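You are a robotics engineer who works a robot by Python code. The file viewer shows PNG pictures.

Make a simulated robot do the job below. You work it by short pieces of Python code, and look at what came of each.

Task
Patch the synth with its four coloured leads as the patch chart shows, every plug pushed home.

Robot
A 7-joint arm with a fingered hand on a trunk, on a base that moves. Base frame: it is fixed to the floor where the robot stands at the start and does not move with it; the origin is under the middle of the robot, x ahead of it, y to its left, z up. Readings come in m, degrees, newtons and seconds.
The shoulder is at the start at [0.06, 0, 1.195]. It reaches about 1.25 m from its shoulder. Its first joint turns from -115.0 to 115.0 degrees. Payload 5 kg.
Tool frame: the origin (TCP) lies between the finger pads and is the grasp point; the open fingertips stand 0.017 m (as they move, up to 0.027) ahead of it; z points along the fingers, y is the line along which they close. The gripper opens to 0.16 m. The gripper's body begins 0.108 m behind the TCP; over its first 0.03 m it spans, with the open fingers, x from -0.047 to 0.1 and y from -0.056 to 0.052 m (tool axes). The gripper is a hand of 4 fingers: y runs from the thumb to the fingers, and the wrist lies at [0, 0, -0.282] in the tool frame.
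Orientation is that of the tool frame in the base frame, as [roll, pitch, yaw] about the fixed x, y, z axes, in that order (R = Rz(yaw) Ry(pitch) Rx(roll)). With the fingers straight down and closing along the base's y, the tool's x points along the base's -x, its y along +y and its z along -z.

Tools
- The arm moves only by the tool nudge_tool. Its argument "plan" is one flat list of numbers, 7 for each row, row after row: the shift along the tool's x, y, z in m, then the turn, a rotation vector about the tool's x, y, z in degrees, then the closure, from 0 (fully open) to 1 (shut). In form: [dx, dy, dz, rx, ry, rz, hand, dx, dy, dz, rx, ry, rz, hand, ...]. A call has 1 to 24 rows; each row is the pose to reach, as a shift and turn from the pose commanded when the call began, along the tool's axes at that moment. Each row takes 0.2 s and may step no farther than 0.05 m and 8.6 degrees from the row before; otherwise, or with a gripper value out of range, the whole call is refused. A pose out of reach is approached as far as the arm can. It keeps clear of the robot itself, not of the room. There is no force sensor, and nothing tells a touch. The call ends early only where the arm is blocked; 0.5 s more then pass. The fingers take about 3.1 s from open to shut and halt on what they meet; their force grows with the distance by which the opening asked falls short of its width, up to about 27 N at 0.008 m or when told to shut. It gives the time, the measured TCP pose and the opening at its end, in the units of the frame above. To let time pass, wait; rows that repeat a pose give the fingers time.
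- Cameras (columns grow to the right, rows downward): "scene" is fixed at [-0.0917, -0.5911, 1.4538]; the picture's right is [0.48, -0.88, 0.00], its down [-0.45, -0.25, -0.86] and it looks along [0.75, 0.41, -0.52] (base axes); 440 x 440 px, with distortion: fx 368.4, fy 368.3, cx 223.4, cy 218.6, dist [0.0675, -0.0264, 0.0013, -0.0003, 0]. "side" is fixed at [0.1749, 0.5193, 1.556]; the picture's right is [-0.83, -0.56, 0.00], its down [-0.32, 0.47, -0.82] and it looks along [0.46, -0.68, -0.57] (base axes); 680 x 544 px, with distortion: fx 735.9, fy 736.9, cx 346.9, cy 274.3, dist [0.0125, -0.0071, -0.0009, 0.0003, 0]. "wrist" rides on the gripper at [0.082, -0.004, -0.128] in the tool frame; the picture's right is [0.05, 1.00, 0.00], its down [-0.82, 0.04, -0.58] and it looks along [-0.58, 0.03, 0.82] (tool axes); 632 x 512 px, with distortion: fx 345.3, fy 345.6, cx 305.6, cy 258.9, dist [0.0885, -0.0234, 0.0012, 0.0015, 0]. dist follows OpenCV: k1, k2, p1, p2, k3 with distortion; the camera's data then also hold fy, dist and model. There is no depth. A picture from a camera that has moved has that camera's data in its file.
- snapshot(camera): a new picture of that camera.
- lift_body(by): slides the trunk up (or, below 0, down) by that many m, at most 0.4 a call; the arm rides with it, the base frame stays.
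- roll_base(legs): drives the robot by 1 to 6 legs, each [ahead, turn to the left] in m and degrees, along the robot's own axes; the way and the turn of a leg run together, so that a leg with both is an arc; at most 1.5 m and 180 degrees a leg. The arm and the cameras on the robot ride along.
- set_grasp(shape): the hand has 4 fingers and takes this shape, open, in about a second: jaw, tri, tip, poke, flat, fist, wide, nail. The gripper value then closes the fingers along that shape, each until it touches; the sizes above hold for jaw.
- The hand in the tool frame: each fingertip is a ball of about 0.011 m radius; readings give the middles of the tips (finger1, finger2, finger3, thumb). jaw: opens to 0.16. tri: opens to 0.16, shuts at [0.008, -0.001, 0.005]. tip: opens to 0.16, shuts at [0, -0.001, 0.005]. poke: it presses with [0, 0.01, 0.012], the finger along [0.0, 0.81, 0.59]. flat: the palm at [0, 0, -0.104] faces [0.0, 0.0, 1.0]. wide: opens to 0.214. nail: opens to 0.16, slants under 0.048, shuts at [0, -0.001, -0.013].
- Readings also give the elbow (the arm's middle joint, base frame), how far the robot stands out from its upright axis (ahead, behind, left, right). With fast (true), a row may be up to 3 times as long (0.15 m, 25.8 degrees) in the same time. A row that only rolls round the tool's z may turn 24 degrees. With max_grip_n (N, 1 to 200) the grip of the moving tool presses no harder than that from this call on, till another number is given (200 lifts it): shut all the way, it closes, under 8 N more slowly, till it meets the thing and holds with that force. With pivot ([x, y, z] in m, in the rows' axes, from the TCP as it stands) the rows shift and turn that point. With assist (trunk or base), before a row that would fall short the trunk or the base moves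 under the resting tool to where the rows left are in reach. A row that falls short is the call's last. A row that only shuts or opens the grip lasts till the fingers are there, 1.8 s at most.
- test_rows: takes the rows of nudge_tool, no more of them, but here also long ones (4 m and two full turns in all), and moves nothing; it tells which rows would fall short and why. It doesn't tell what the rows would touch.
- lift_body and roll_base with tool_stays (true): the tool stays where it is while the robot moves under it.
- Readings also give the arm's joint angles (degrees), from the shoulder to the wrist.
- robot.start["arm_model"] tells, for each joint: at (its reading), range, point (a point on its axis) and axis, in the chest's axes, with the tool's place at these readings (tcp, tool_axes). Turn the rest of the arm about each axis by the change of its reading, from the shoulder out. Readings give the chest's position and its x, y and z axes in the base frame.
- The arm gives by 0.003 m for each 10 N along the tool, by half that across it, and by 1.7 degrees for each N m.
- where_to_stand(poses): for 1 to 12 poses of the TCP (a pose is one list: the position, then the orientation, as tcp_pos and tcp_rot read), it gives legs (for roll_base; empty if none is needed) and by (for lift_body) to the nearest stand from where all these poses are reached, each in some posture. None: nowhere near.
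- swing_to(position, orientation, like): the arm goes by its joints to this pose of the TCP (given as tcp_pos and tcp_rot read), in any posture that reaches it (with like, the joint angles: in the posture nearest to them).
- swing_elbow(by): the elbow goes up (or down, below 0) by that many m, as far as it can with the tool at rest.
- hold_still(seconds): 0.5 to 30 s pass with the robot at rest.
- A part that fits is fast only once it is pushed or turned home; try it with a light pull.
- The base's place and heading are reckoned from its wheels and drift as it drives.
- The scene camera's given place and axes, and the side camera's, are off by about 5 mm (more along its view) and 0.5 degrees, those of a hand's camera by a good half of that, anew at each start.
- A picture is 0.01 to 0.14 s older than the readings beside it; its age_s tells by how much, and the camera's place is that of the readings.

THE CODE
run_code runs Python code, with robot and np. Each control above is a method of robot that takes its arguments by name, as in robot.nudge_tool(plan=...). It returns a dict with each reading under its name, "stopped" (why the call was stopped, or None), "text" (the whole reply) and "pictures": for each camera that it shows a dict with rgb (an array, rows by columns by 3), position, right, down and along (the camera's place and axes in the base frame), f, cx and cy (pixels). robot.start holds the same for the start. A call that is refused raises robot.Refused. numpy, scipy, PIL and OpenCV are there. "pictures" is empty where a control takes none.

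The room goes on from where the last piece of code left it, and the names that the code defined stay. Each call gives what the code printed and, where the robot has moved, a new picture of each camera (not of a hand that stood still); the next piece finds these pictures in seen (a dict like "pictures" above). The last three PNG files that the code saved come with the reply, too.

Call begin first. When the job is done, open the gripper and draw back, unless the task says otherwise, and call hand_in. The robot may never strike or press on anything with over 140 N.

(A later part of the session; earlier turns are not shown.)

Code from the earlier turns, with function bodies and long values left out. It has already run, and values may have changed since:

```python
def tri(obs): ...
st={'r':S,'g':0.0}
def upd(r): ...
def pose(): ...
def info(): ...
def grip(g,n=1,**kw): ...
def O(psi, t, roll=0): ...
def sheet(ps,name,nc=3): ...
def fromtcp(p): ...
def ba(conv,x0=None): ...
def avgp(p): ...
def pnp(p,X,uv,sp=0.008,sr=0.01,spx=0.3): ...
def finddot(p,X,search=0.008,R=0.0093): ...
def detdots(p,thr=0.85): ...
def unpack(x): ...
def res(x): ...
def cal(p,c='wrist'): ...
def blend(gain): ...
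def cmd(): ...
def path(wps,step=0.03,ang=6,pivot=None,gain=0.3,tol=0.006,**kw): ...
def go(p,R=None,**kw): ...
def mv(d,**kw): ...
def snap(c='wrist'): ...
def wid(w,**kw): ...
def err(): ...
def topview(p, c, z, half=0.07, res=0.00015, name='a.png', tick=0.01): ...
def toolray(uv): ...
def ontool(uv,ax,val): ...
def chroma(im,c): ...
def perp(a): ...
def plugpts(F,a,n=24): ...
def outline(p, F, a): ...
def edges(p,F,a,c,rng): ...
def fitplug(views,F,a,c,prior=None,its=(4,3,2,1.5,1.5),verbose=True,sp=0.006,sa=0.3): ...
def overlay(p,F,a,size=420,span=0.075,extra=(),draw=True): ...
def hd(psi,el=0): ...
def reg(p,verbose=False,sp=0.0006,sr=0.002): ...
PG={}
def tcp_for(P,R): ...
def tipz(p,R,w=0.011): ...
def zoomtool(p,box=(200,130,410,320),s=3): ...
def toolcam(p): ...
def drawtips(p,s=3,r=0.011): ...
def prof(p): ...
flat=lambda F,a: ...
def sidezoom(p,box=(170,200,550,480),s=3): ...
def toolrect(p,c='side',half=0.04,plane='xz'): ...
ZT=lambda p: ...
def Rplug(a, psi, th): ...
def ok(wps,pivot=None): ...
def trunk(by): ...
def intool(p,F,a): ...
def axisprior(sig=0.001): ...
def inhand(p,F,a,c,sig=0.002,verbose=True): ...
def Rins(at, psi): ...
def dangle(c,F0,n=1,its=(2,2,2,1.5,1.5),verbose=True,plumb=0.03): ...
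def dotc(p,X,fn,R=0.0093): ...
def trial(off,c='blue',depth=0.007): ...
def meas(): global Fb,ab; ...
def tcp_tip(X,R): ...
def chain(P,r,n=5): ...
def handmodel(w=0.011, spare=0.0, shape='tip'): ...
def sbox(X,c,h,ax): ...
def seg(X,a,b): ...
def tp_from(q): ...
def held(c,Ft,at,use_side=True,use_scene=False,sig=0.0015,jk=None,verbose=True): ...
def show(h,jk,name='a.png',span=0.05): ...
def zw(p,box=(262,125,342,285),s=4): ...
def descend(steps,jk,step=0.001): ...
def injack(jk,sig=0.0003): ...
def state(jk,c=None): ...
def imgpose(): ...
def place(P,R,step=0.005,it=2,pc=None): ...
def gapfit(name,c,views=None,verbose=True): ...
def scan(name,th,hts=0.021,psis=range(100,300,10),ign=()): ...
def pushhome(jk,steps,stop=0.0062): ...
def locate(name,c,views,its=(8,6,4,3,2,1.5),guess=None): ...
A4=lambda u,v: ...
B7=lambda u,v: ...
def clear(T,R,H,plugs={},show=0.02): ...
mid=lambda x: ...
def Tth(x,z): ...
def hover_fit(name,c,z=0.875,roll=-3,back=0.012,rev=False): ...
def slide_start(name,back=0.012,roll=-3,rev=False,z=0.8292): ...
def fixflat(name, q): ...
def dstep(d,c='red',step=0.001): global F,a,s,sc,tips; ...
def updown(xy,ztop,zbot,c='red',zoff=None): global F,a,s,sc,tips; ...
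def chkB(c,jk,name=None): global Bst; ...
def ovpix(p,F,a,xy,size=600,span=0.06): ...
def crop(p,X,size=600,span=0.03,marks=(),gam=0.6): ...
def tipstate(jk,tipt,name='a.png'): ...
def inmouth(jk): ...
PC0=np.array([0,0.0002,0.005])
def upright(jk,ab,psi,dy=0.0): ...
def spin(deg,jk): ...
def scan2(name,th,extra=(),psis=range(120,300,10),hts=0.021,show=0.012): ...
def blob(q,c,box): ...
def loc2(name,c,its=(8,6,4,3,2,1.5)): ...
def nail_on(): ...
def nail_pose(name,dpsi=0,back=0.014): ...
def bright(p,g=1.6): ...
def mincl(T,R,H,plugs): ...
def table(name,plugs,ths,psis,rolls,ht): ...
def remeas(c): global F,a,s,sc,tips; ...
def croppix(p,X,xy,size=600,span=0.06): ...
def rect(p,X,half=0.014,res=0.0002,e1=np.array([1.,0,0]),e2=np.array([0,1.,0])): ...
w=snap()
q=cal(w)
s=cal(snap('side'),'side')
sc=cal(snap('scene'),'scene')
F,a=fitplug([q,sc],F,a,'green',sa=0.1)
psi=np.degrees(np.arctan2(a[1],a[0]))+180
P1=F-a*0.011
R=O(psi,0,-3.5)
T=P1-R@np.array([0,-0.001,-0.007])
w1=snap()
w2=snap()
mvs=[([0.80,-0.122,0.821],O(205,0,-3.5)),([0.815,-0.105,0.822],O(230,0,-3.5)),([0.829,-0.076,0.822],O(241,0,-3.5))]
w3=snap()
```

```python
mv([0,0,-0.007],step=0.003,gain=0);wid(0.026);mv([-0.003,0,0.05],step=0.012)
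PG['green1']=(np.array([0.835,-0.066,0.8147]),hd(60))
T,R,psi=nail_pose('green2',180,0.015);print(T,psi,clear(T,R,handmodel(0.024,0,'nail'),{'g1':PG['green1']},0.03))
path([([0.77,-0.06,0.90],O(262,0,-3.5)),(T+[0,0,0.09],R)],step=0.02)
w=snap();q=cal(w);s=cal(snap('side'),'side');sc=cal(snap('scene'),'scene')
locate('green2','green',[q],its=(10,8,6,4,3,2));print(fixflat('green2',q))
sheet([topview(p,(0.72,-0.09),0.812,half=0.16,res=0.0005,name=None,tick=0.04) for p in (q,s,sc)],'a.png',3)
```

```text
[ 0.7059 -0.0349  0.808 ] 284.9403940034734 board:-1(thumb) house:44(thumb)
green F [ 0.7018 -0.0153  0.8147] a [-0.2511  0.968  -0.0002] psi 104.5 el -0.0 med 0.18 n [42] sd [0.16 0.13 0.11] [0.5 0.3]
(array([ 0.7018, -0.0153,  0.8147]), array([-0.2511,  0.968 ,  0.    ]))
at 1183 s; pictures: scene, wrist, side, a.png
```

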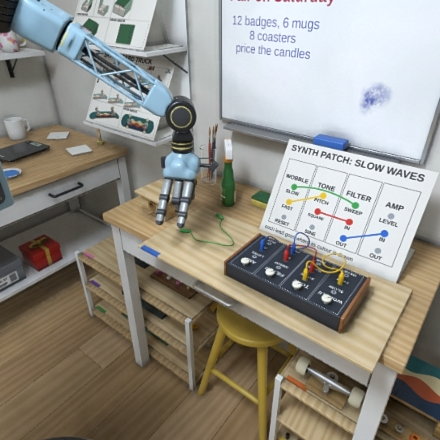

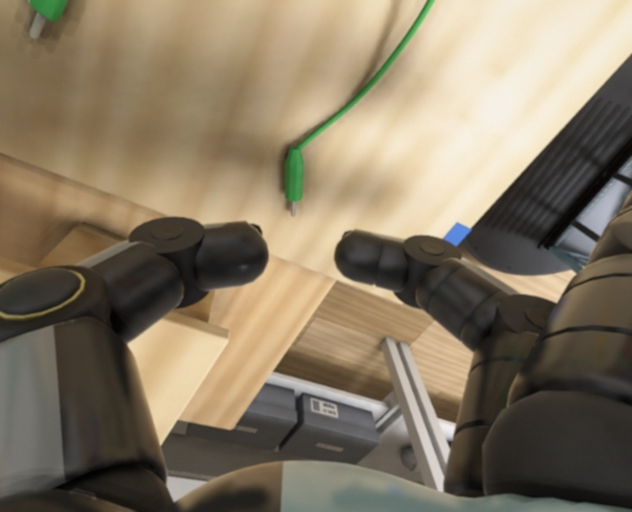

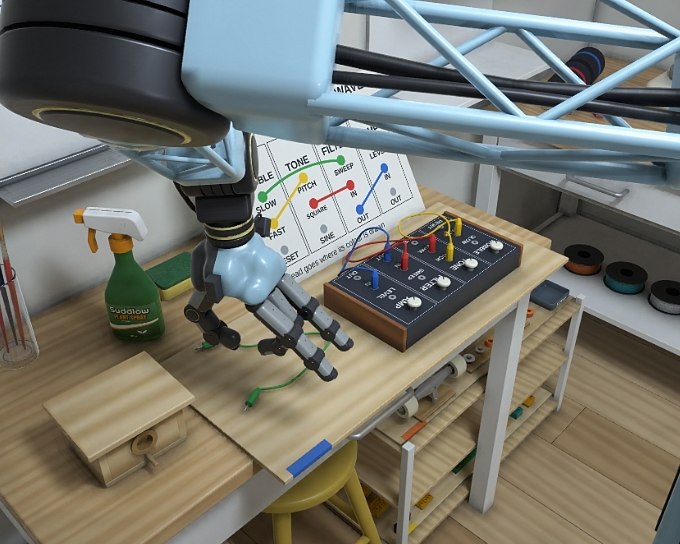

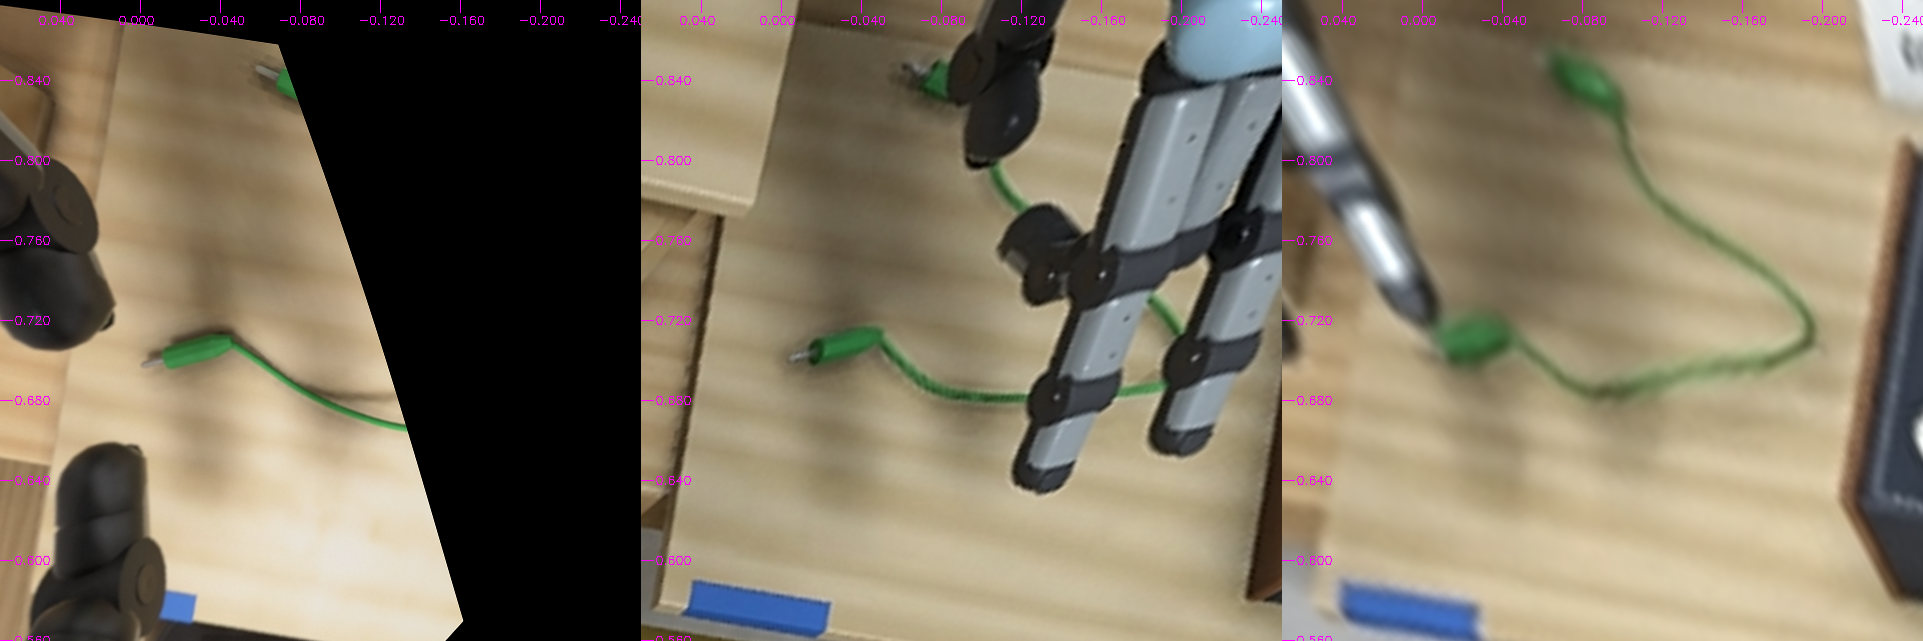

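```python
T,R,psi=nail_pose('green2',180,0.015)
go(T+[0,0,0.04],R,step=0.015);q=loc2('green2','green')
T,R,psi=nail_pose('green2',180,0.015)
carry=[([0.645,-0.05,0.83],O(300,0,-3.5)),([0.58,-0.088,0.827],O(316,0,-3.5)),([0.528,-0.11,0.823],O(324,0,-3.5))]
edge=[([0.500,-0.114,0.813],O(327,8,-3)),([0.500,-0.115,0.793],O(328,24,-2)),([0.508,-0.118,0.779],O(328,34,0))]
for P_,R_ in carry+edge: print(clear(np.array(P_),R_,handmodel(0.024,0,'nail'),{},0.02),'|',clear(np.array(P_),R_,handmodel(0.01,0.8,'nail'),{},0.02))
print(ok([(T,R)]+carry+edge))
go(T+[0,0,0.008],R,step=0.01);go(T,R,step=0.002,gain=0);w1=snap()
grip(0.975,4,max_grip_n=5);info();w2=snap()
mv([0,0,0.016],step=0.004,gain=0);print(st['r']['gripper_width']);w3=snap()
sheet([zoomtool(w1),zoomtool(w2),zoomtool(w3)],'a.png',3)
```

```text
green F [ 0.7018 -0.0155  0.8147] a [-0.2497  0.9683  0.0002] psi 104.5 el 0.0 med 0.12 n [42] sd [0.12 0.12 0.11] [0.4 0.3]
 | board:14(sp1)
board:18(thumb) | board:11(sp1)
board:16(thumb) | board:17(thumb)
 | 
 | 
board:17(thumb) | board:19(thumb)
True
t 1188.7 pos [0.7029, -0.0303, 0.8098] rot [175.9, -0.1, -75.4] w 0.0051 q [-34.1, 86.8, -50.8, 93.2, -96.3, -52.1, -69.0] elbow [0.4931, 0.2502, 1.381] chest z 1.3818
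0.0031
at 1190 s; pictures: scene, wrist, side, a.png
```

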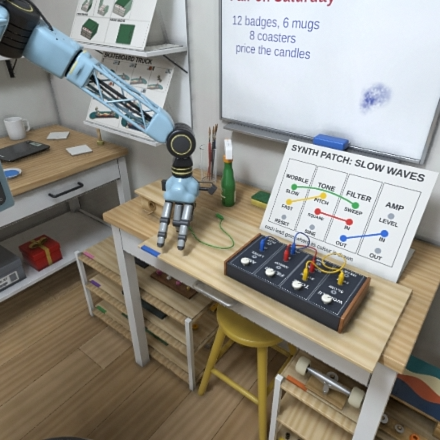

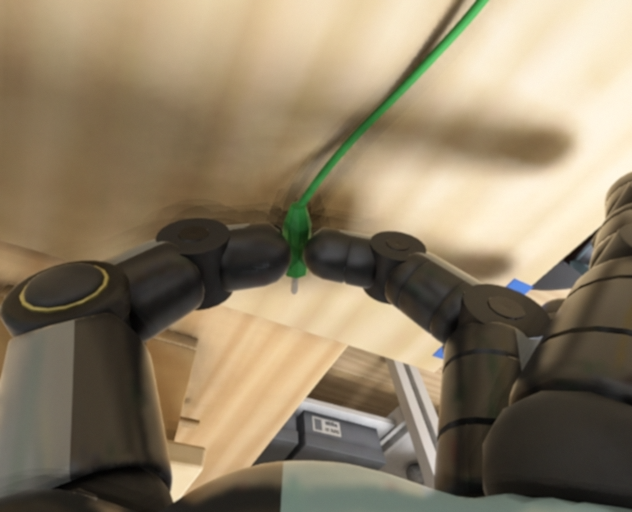

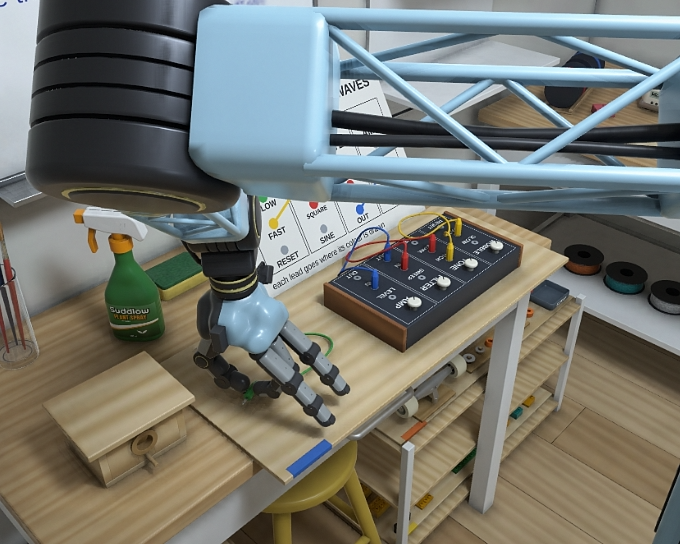

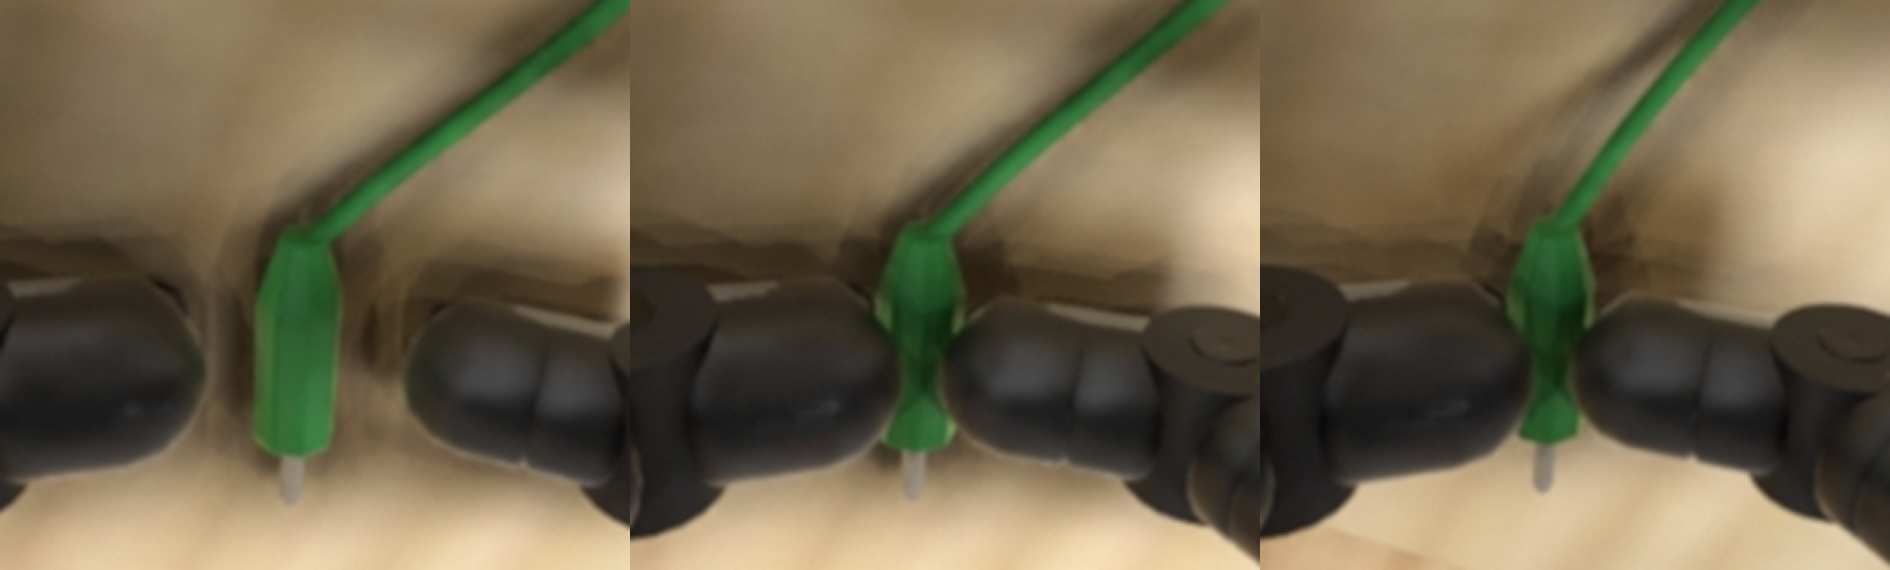

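```python
mv([0,0,-0.013],step=0.004,gain=0);wid(0.024);mv([0,0,0.03],step=0.01);q=loc2('green2','green')
T,R,psi=nail_pose('green2',180,0.015);T[2]=0.8072
go(T+[0,0,0.008],R,step=0.01);go(T,R,step=0.002,gain=0);w1=snap();print(st['r']['fingertips'],st['r']['tcp_pos'])
grip(0.975,4,max_grip_n=5);info();w2=snap();print(st['r']['fingertips'])
mv([0,0,0.016],step=0.004,gain=0);print(st['r']['gripper_width']);w3=snap()
sheet([zoomtool(w1),zoomtool(w2),zoomtool(w3)],'a.png',3)
```

```text
green F [ 0.7027 -0.0154  0.8147] a [-0.2611  0.9653 -0.0001] psi 105.1 el -0.0 med 0.06 n [42] sd [0.09 0.11 0.1 ] [0.3 0.3]
[[0.0306, 0.1248, -0.0154], [-0.0001, 0.0221, -0.0122], [-0.0291, 0.1251, -0.0146], [0.0002, -0.0252, -0.0146]] [0.7057, -0.03, 0.8095]
t 1198.6 pos [0.7031, -0.03, 0.8079] rot [176.0, 0.0, -75.2] w 0.0057 q [-33.9, 85.8, -50.7, 93.6, -97.2, -51.9, -69.2] elbow [0.4944, 0.2488, 1.3809] chest z 1.3721
[[0.0302, 0.1081, -0.0018], [-0.0006, 0.012, -0.0118], [-0.03, 0.1077, -0.0022], [0.0001, -0.0176, -0.014]]
0.0054
at 1200 s; pictures: scene, wrist, side, a.png
```

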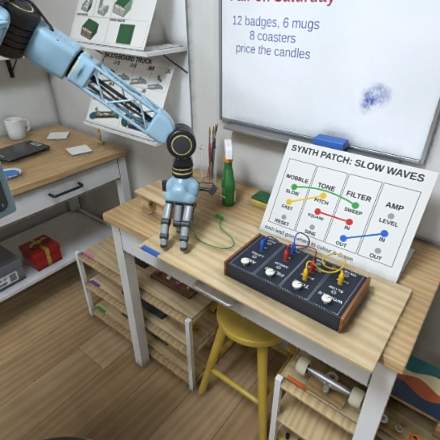

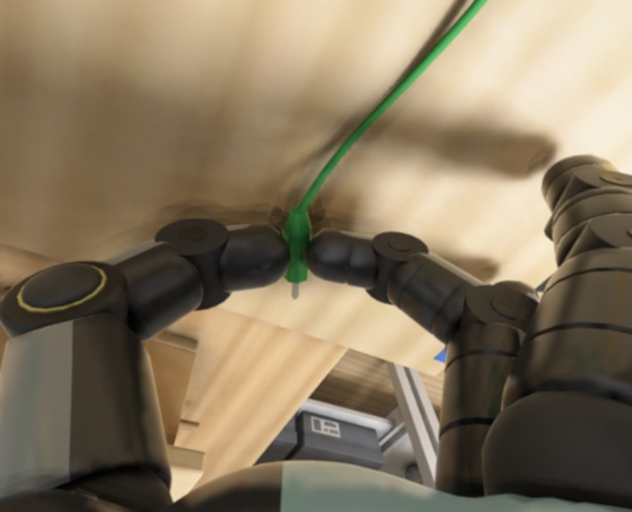

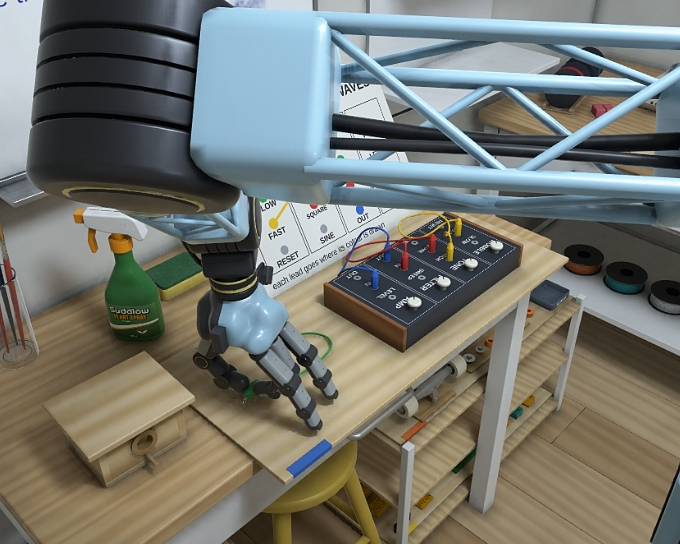

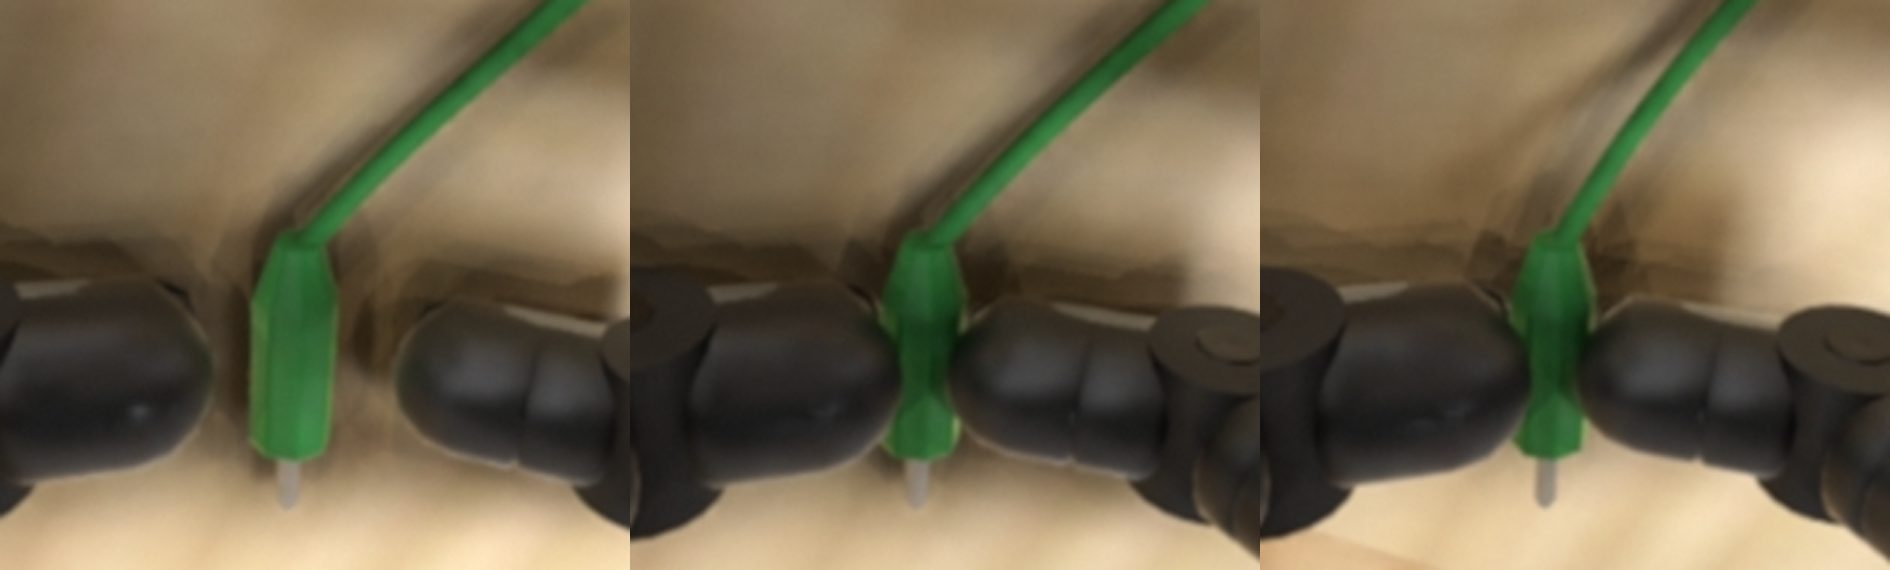

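```python
ims=[]
for x in carry:
    path([x],step=0.007,ang=4,gain=0);info();ims.append(snap())
    if st['r']['gripper_width']<0.003: break
s=cal(snap('side'),'side');sc=cal(snap('scene'),'scene')
sheet([topview(p,(0.68,-0.11),0.812,half=0.18,res=0.0005,name=None,tick=0.04) for p in (s,sc)],'a.png',2)
```

```text
t 1202.6 pos [0.6451, -0.0492, 0.8304] rot [176.5, -0.2, -60.1] w 0.0054 q [-35.0, 81.3, -48.9, 104.9, -92.9, -47.7, -94.2] elbow [0.4874, 0.2557, 1.42] chest z 1.3721
t 1205.1 pos [0.5801, -0.0879, 0.8269] rot [176.6, 0.1, -44.1] w 0.0054 q [-33.9, 80.6, -48.1, 113.9, -84.9, -46.2, -123.1] elbow [0.4892, 0.2491, 1.4207] chest z 1.3689
t 1207.3 pos [0.5271, -0.1117, 0.8226] rot [176.5, -0.1, -36.2] w 0.0054 q [-33.0, 81.4, -47.5, 120.3, -76.8, -46.6, -141.8] elbow [0.4952, 0.2442, 1.4154] chest z 1.3689
at 1207 s; pictures: scene, wrist, side, a.png
```

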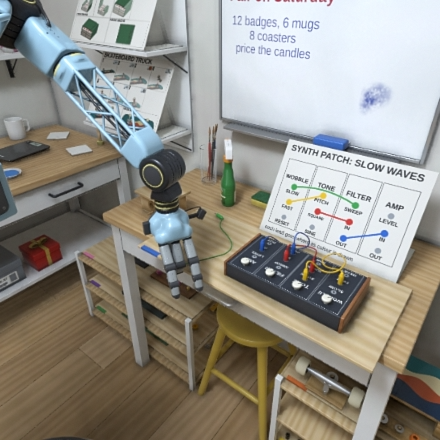

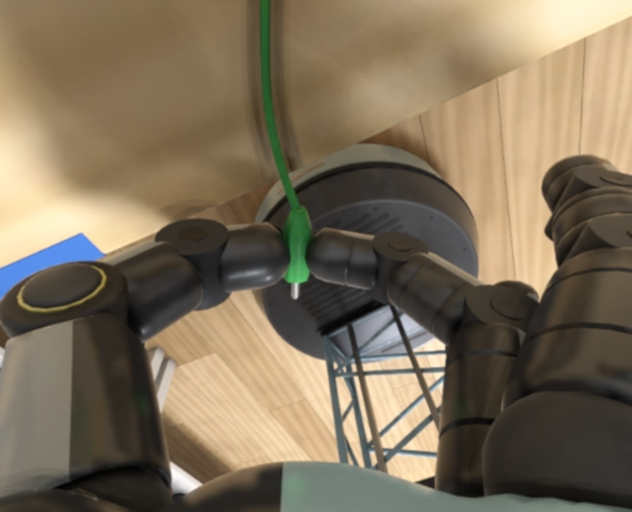

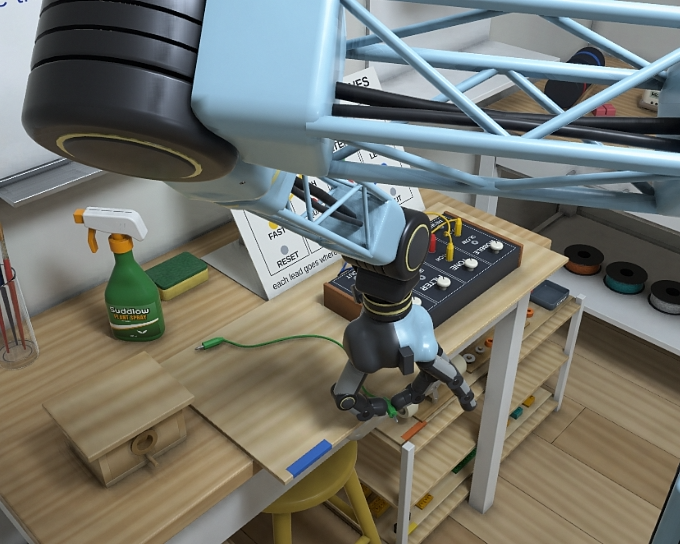

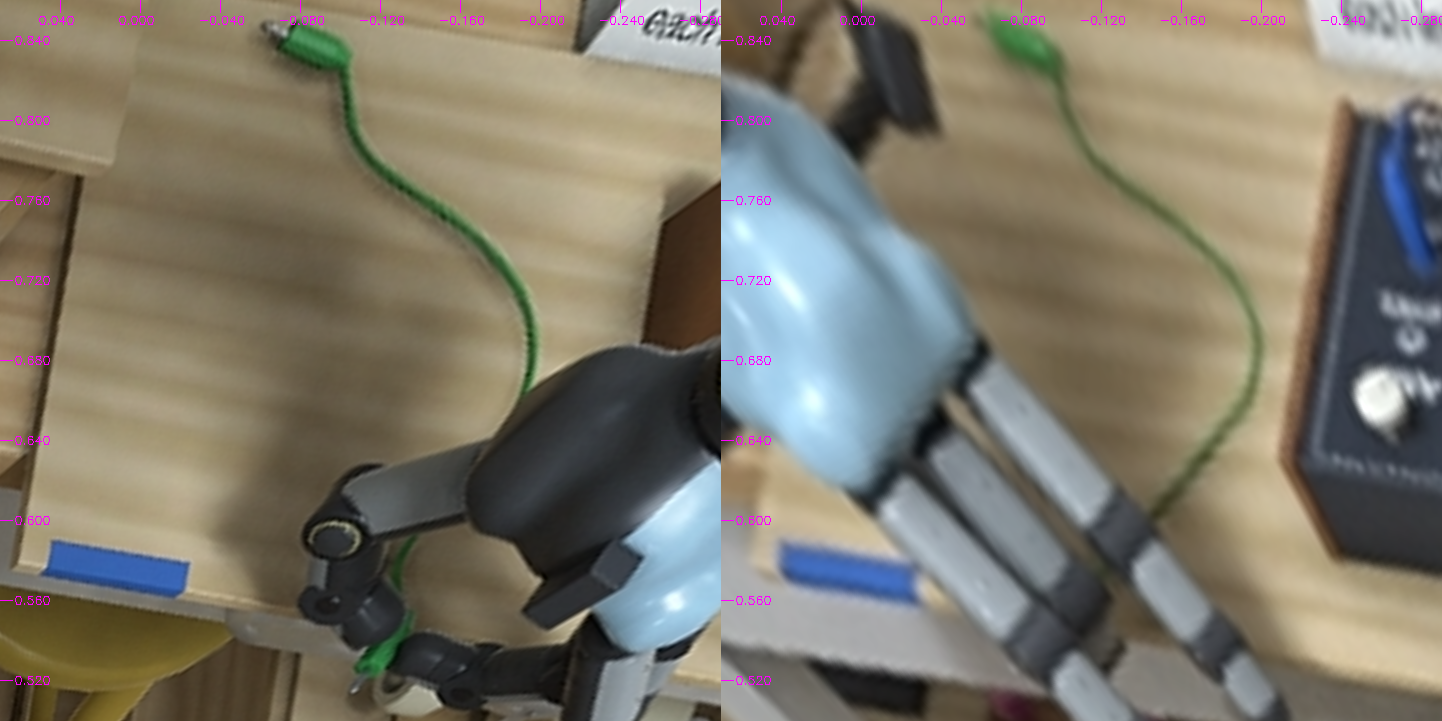

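```python
edge=[([0.504,-0.114,0.813],O(325,8,-3)),([0.503,-0.115,0.795],O(325,22,-2)),([0.511,-0.118,0.780],O(323,32,0))]
for P_,R_ in edge: print(clear(np.array(P_),R_,handmodel(0.024,0,'nail'),{},0.02))
print(ok(edge))
ims=[]
for x in edge:
    if not ok([x]): break
    g=path([x],step=0.006,ang=4,gain=0);info();ims.append(snap())
    if not g: break
s=cal(snap('side'),'side');sc=cal(snap('scene'),'scene')
sheet([topview(p,(0.68,-0.11),0.812,half=0.18,res=0.0005,name=None,tick=0.04) for p in (s,sc)],'a.png',2)
```

```text
board:18(thumb)
board:15(thumb)
board:8(thumb)
True
t 1209.1 pos [0.5034, -0.1128, 0.8134] rot [176.9, -8.2, -34.7] w 0.0054 q [-37.6, 84.9, -46.6, 126.7, -57.3, -46.5, -155.6] elbow [0.4733, 0.2798, 1.3817] chest z 1.3692
t 1210.7 pos [0.5026, -0.1148, 0.7948] rot [177.8, -21.9, -34.4] w 0.0042 q [-51.2, 98.3, -47.4, 130.2, -32.0, -52.8, -156.9] elbow [0.392, 0.3596, 1.2714] chest z 1.3737
t 1212.5 pos [0.5097, -0.1178, 0.7794] rot [179.9, -31.8, -36.8] w 0.0034 q [-53.5, 100.3, -42.2, 130.4, -13.0, -49.7, -164.4] elbow [0.3729, 0.3738, 1.2506] chest z 1.3682
at 1213 s; pictures: scene, wrist, side, a.png
```

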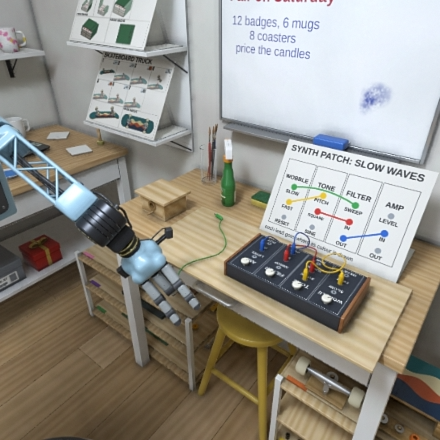

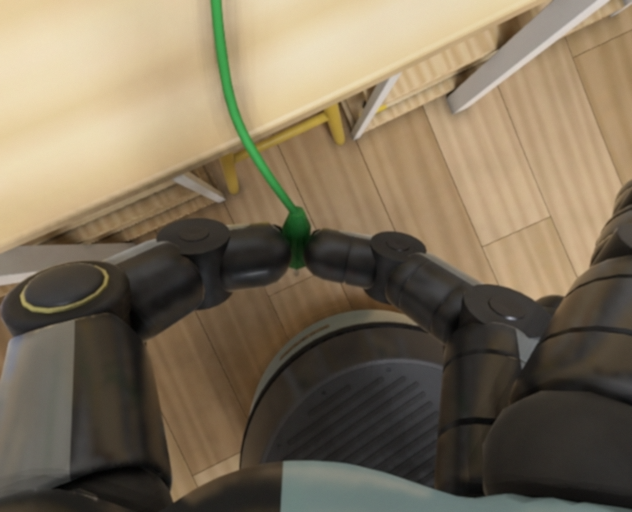

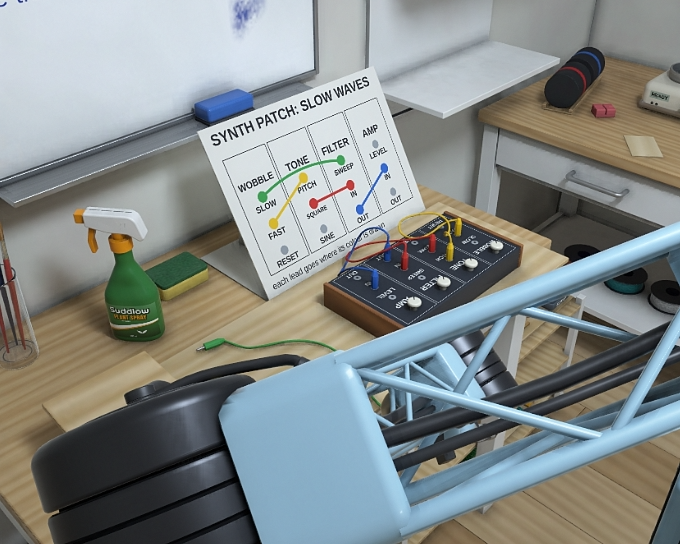

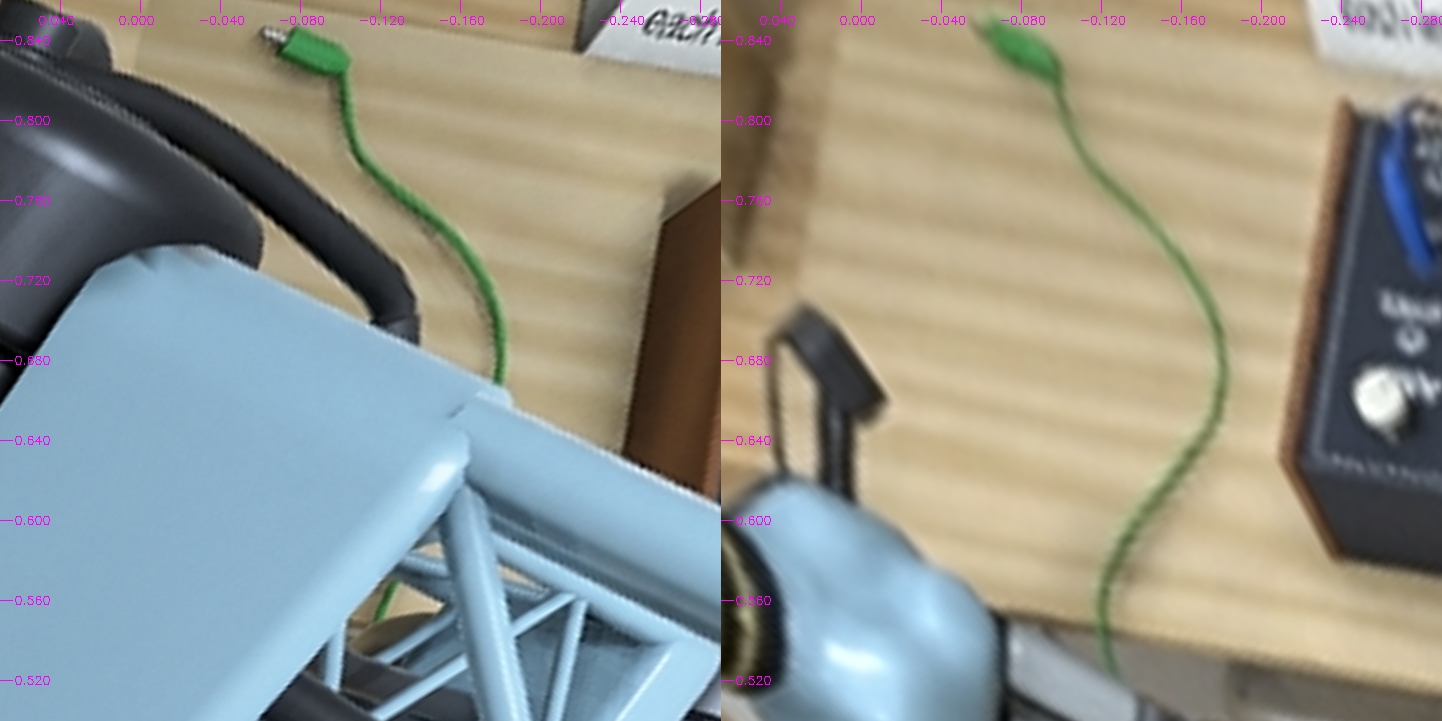

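```python
wid(0.034);w2=snap();sc2=snap('scene')
upd(robot.hold_still(seconds=0.5));w3=snap()
st['cmd']=pose()
wp=[(cmd()[0]+[-0.004,0.0,0.02],O(320,27,0)),([0.50,-0.118,0.85],O(312,12,0))]
if ok(wp): path(wp,step=0.01,ang=4,gain=0)
info()
sheet([w2,w3],'a.png',2)
```

```text
t 1218.3 pos [0.5003, -0.1183, 0.8521] rot [-179.9, -12.4, -48.3] w 0.0328 q [-41.0, 83.8, -49.8, 131.6, -53.2, -48.9, -145.0] elbow [0.4566, 0.3025, 1.3954] chest z 1.3684
at 1218 s; pictures: scene, wrist, side, a.png
```

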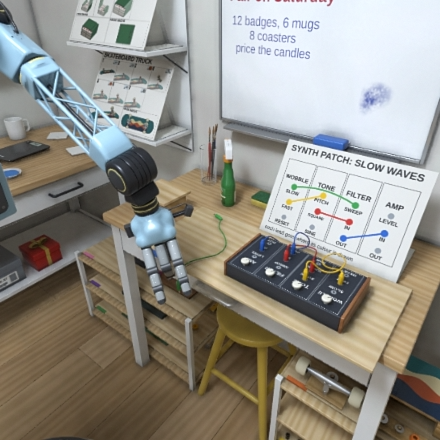

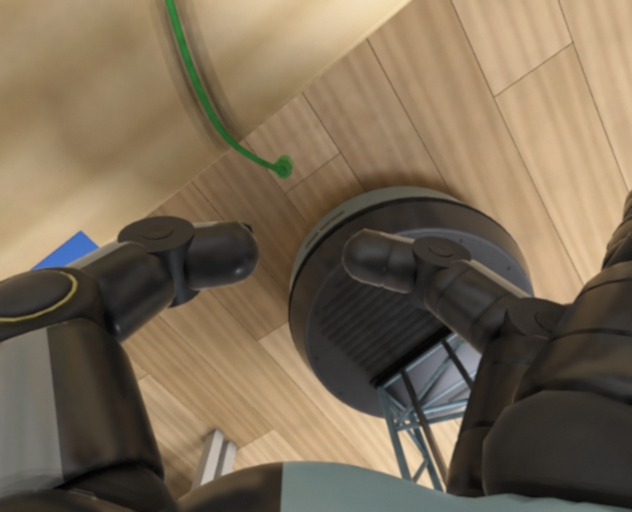

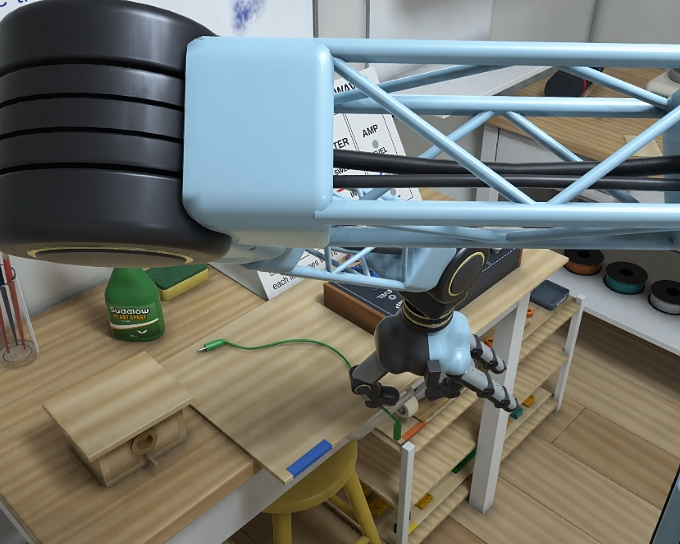

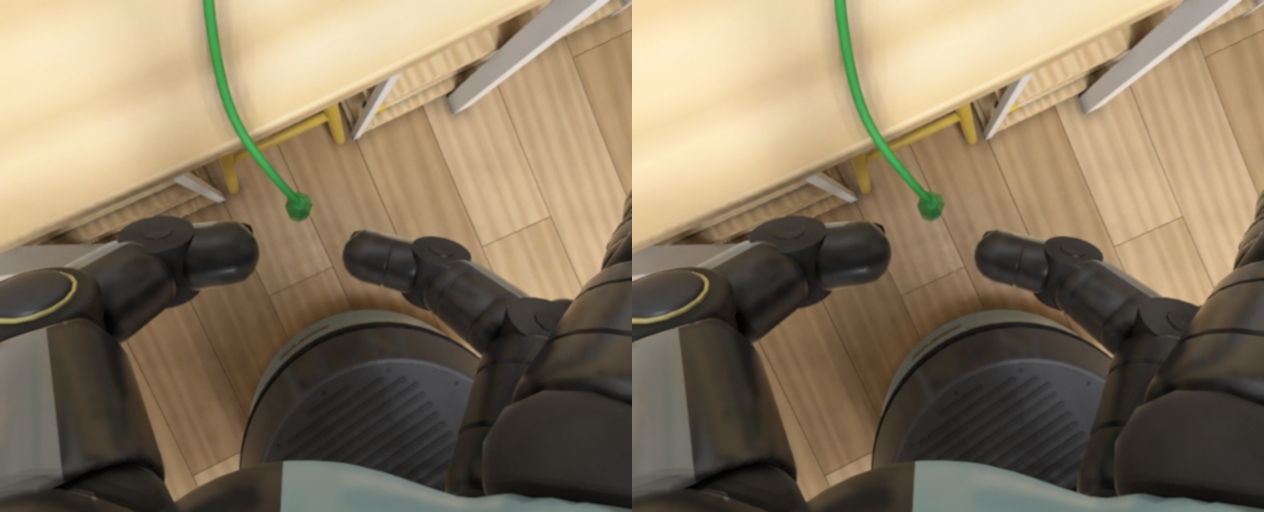

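```python
upd(robot.lift_body(by=0.035));st['cmd']=pose();info()
upd(robot.set_grasp(shape='tip'));st['cmd']=pose();st['g']=1-0.035/0.16
wp=[([0.50,-0.118,0.885],O(280,0,0)),([0.49,-0.118,0.88],O(225,-10,0)),([0.47,-0.115,0.85],O(170,-25,0))]
print(ok(wp+[([0.48,-0.10,0.795],O(170,-30,0))]))
path(wp,step=0.03,ang=8,gain=0);info()
go([0.48,-0.098,0.795],O(170,-30,0),step=0.02);wa=snap();qa=cal(wa);sc=cal(snap('scene'),'scene');sa_=cal(snap('side'),'side')
go([0.475,-0.145,0.795],step=0.02);wb=snap();qb=cal(wb);sc2=cal(snap('scene'),'scene');sb=cal(snap('side'),'side');info()
X0=np.array([0.52,-0.123,0.765])
sheet([crop(p,X0,600,0.1,[(X0,(255,0,255))]) for p in(qa,qb,sc,sa_,sb,sc2)],'a.png',3)
```

```text
t 1219.3 pos [0.5005, -0.12, 0.8863] rot [-179.9, -12.3, -48.2] w 0.0328 q [-41.0, 84.3, -49.6, 131.3, -52.9, -49.0, -145.0] elbow [0.4614, 0.3042, 1.4305] chest z 1.4073
True
t 1224.7 pos [0.4683, -0.112, 0.8501] rot [-180.0, 25.0, 170.0] w 0.0362 q [-9.8, 75.7, -21.4, 137.5, -15.3, -57.9, -60.1] elbow [0.5485, 0.0693, 1.488] chest z 1.4078
t 1227.0 pos [0.4748, -0.1432, 0.7938] rot [180.0, 29.8, 169.9] w 0.0362 q [-7.6, 85.2, -21.8, 131.3, -12.5, -65.7, -60.6] elbow [0.5609, 0.052, 1.4081] chest z 1.4078
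at 1227 s; pictures: scene, wrist, side, a.png
```

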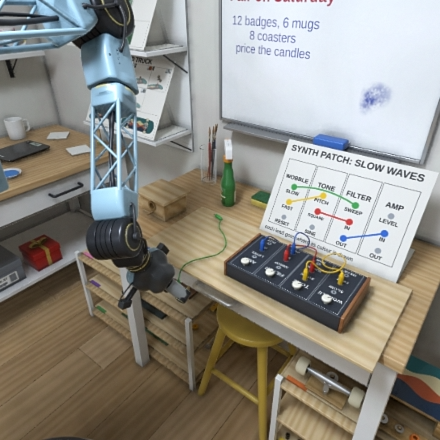

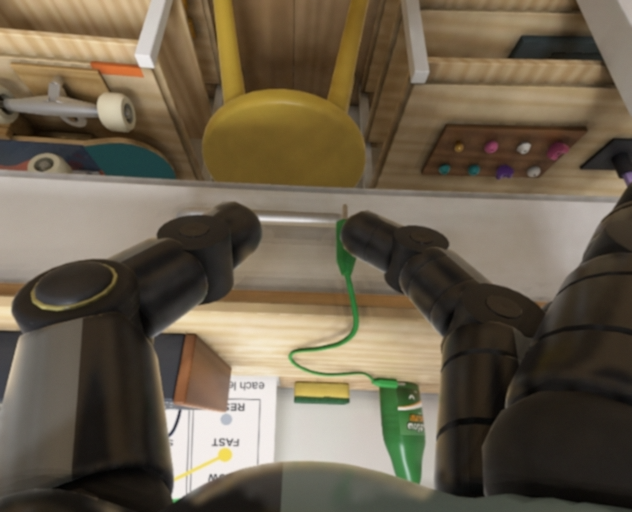

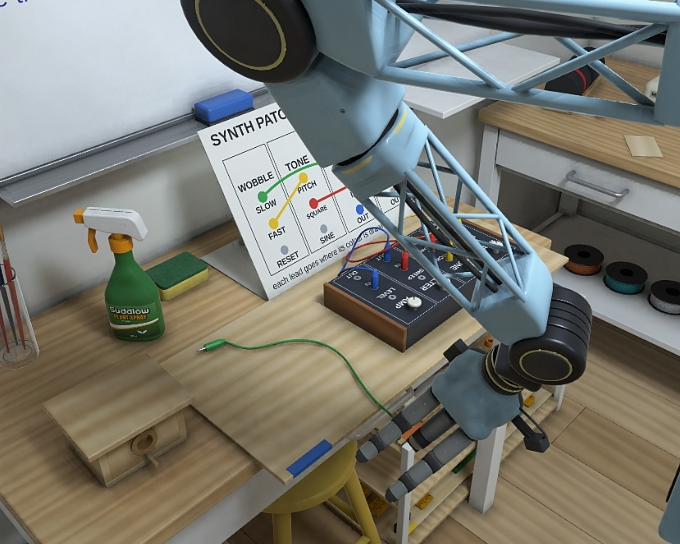

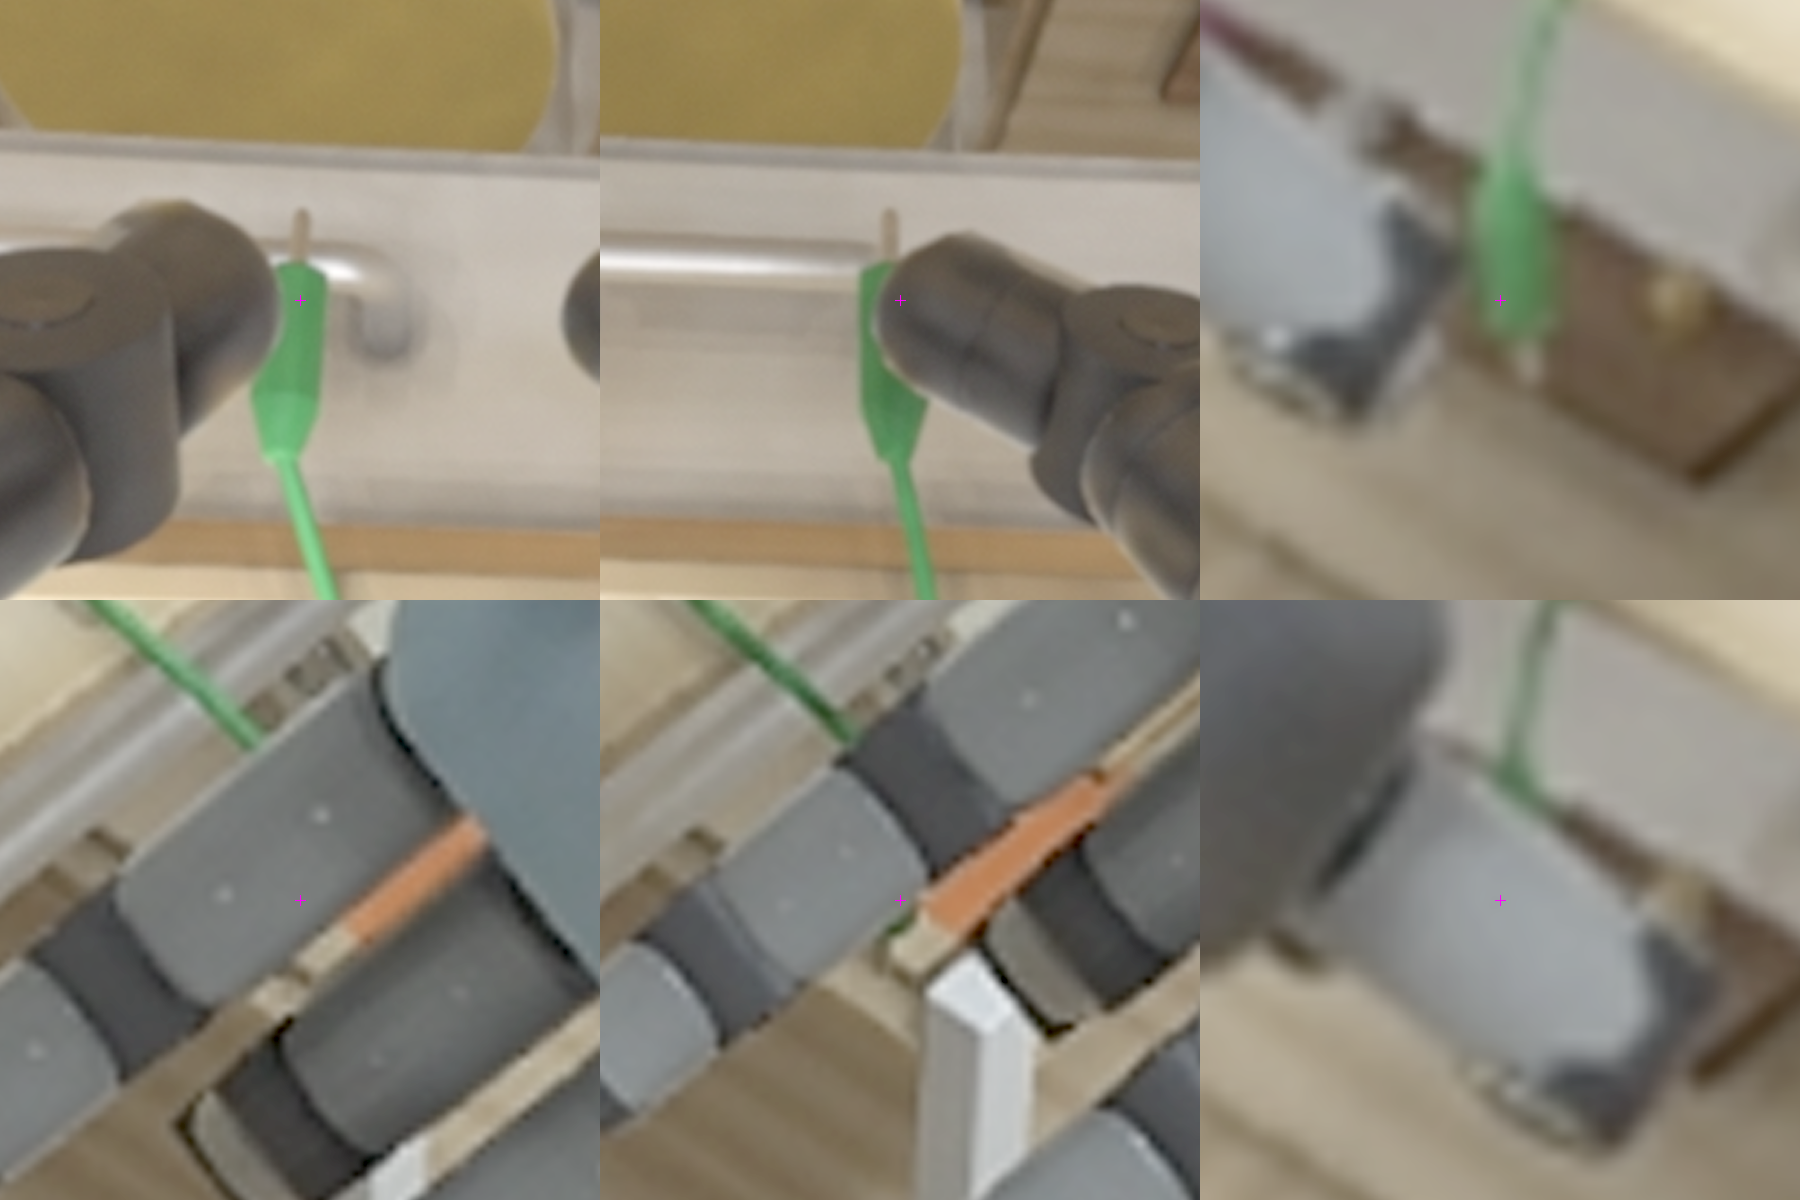

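```python
cp=lambda p,xy:(p,croppix(p,X0,xy,600,0.1))
X1,e1=tri([cp(qa,(302,213)),cp(qb,(290,213)),cp(sc,(328,375))]);print(X1,e1)
X1b,e1=tri([cp(qa,(302,213)),cp(qb,(290,213))]);print(X1b,e1)
q3=cal(w3)
X2,e2=tri([cp(qa,(281,460)),cp(qb,(294,462)),(q3,(299,205))]);print(X2,e2)
a0=(X1-X2)/np.linalg.norm(X1-X2);print(a0,np.linalg.norm(X1-X2))
F,a=fitplug([qa,qb,sc],X2+a0*0.033,a0,'green',sa=0.1,sp=0.003)
R=Rplug(a,170,23);P=F-a*0.019;T=P-R@PC0;print(T,clear(T,R,handmodel(0.03,0),{},0.03),'|',clear(T,R,handmodel(0.01,1),{},0.03))
path([(T+[-0.04,0,0.012],R),(T+[-0.022,0,0.004],R)],step=0.012,ang=4);wid(0.03);info()
w1=snap();q1=cal(w1);sc1=cal(snap('scene'),'scene')
F,a=fitplug([q1,qa,qb],F,a,'green',its=(3,2,1.5,1.5),sa=0.1)
sheet([overlay(p,F,a,490) for p in(q1,qa,qb,sc1)],'a.png',4)
```

```text
[ 0.5236 -0.1245  0.7458] [0.0004, 0.0003, 0.0005]
[ 0.5214 -0.1243  0.747 ] [0.0, 0.0]
[ 0.5216 -0.1245  0.7929] [0.0002, 0.0002, 0.0001]
[ 0.0415 -0.0002 -0.9991] 0.04716746370586763
green F [ 0.5244 -0.1241  0.759 ] a [ 0.0823  0.0163 -0.9965] psi 11.2 el -85.2 med 0.18 n [20, 26, 43] sd [0.39 0.12 0.21] [0.3 1. ]
[ 0.5205 -0.1243  0.7823] board:-6(sp3) | board:-11(sp3)
t 1229.1 pos [0.4993, -0.1227, 0.7862] rot [177.8, 27.6, 168.8] w 0.0298 q [-8.1, 83.3, -20.5, 128.7, -14.5, -60.1, -58.4] elbow [0.5572, 0.055, 1.4288] chest z 1.4078
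green F [ 0.5247 -0.1243  0.7591] a [ 0.0944  0.0031 -0.9955] psi 1.9 el -84.6 med 0.27 n [30, 19, 27] sd [0.65 0.12 0.38] [0.4 1.1]
at 1229 s; pictures: scene, wrist, side, a.png
```

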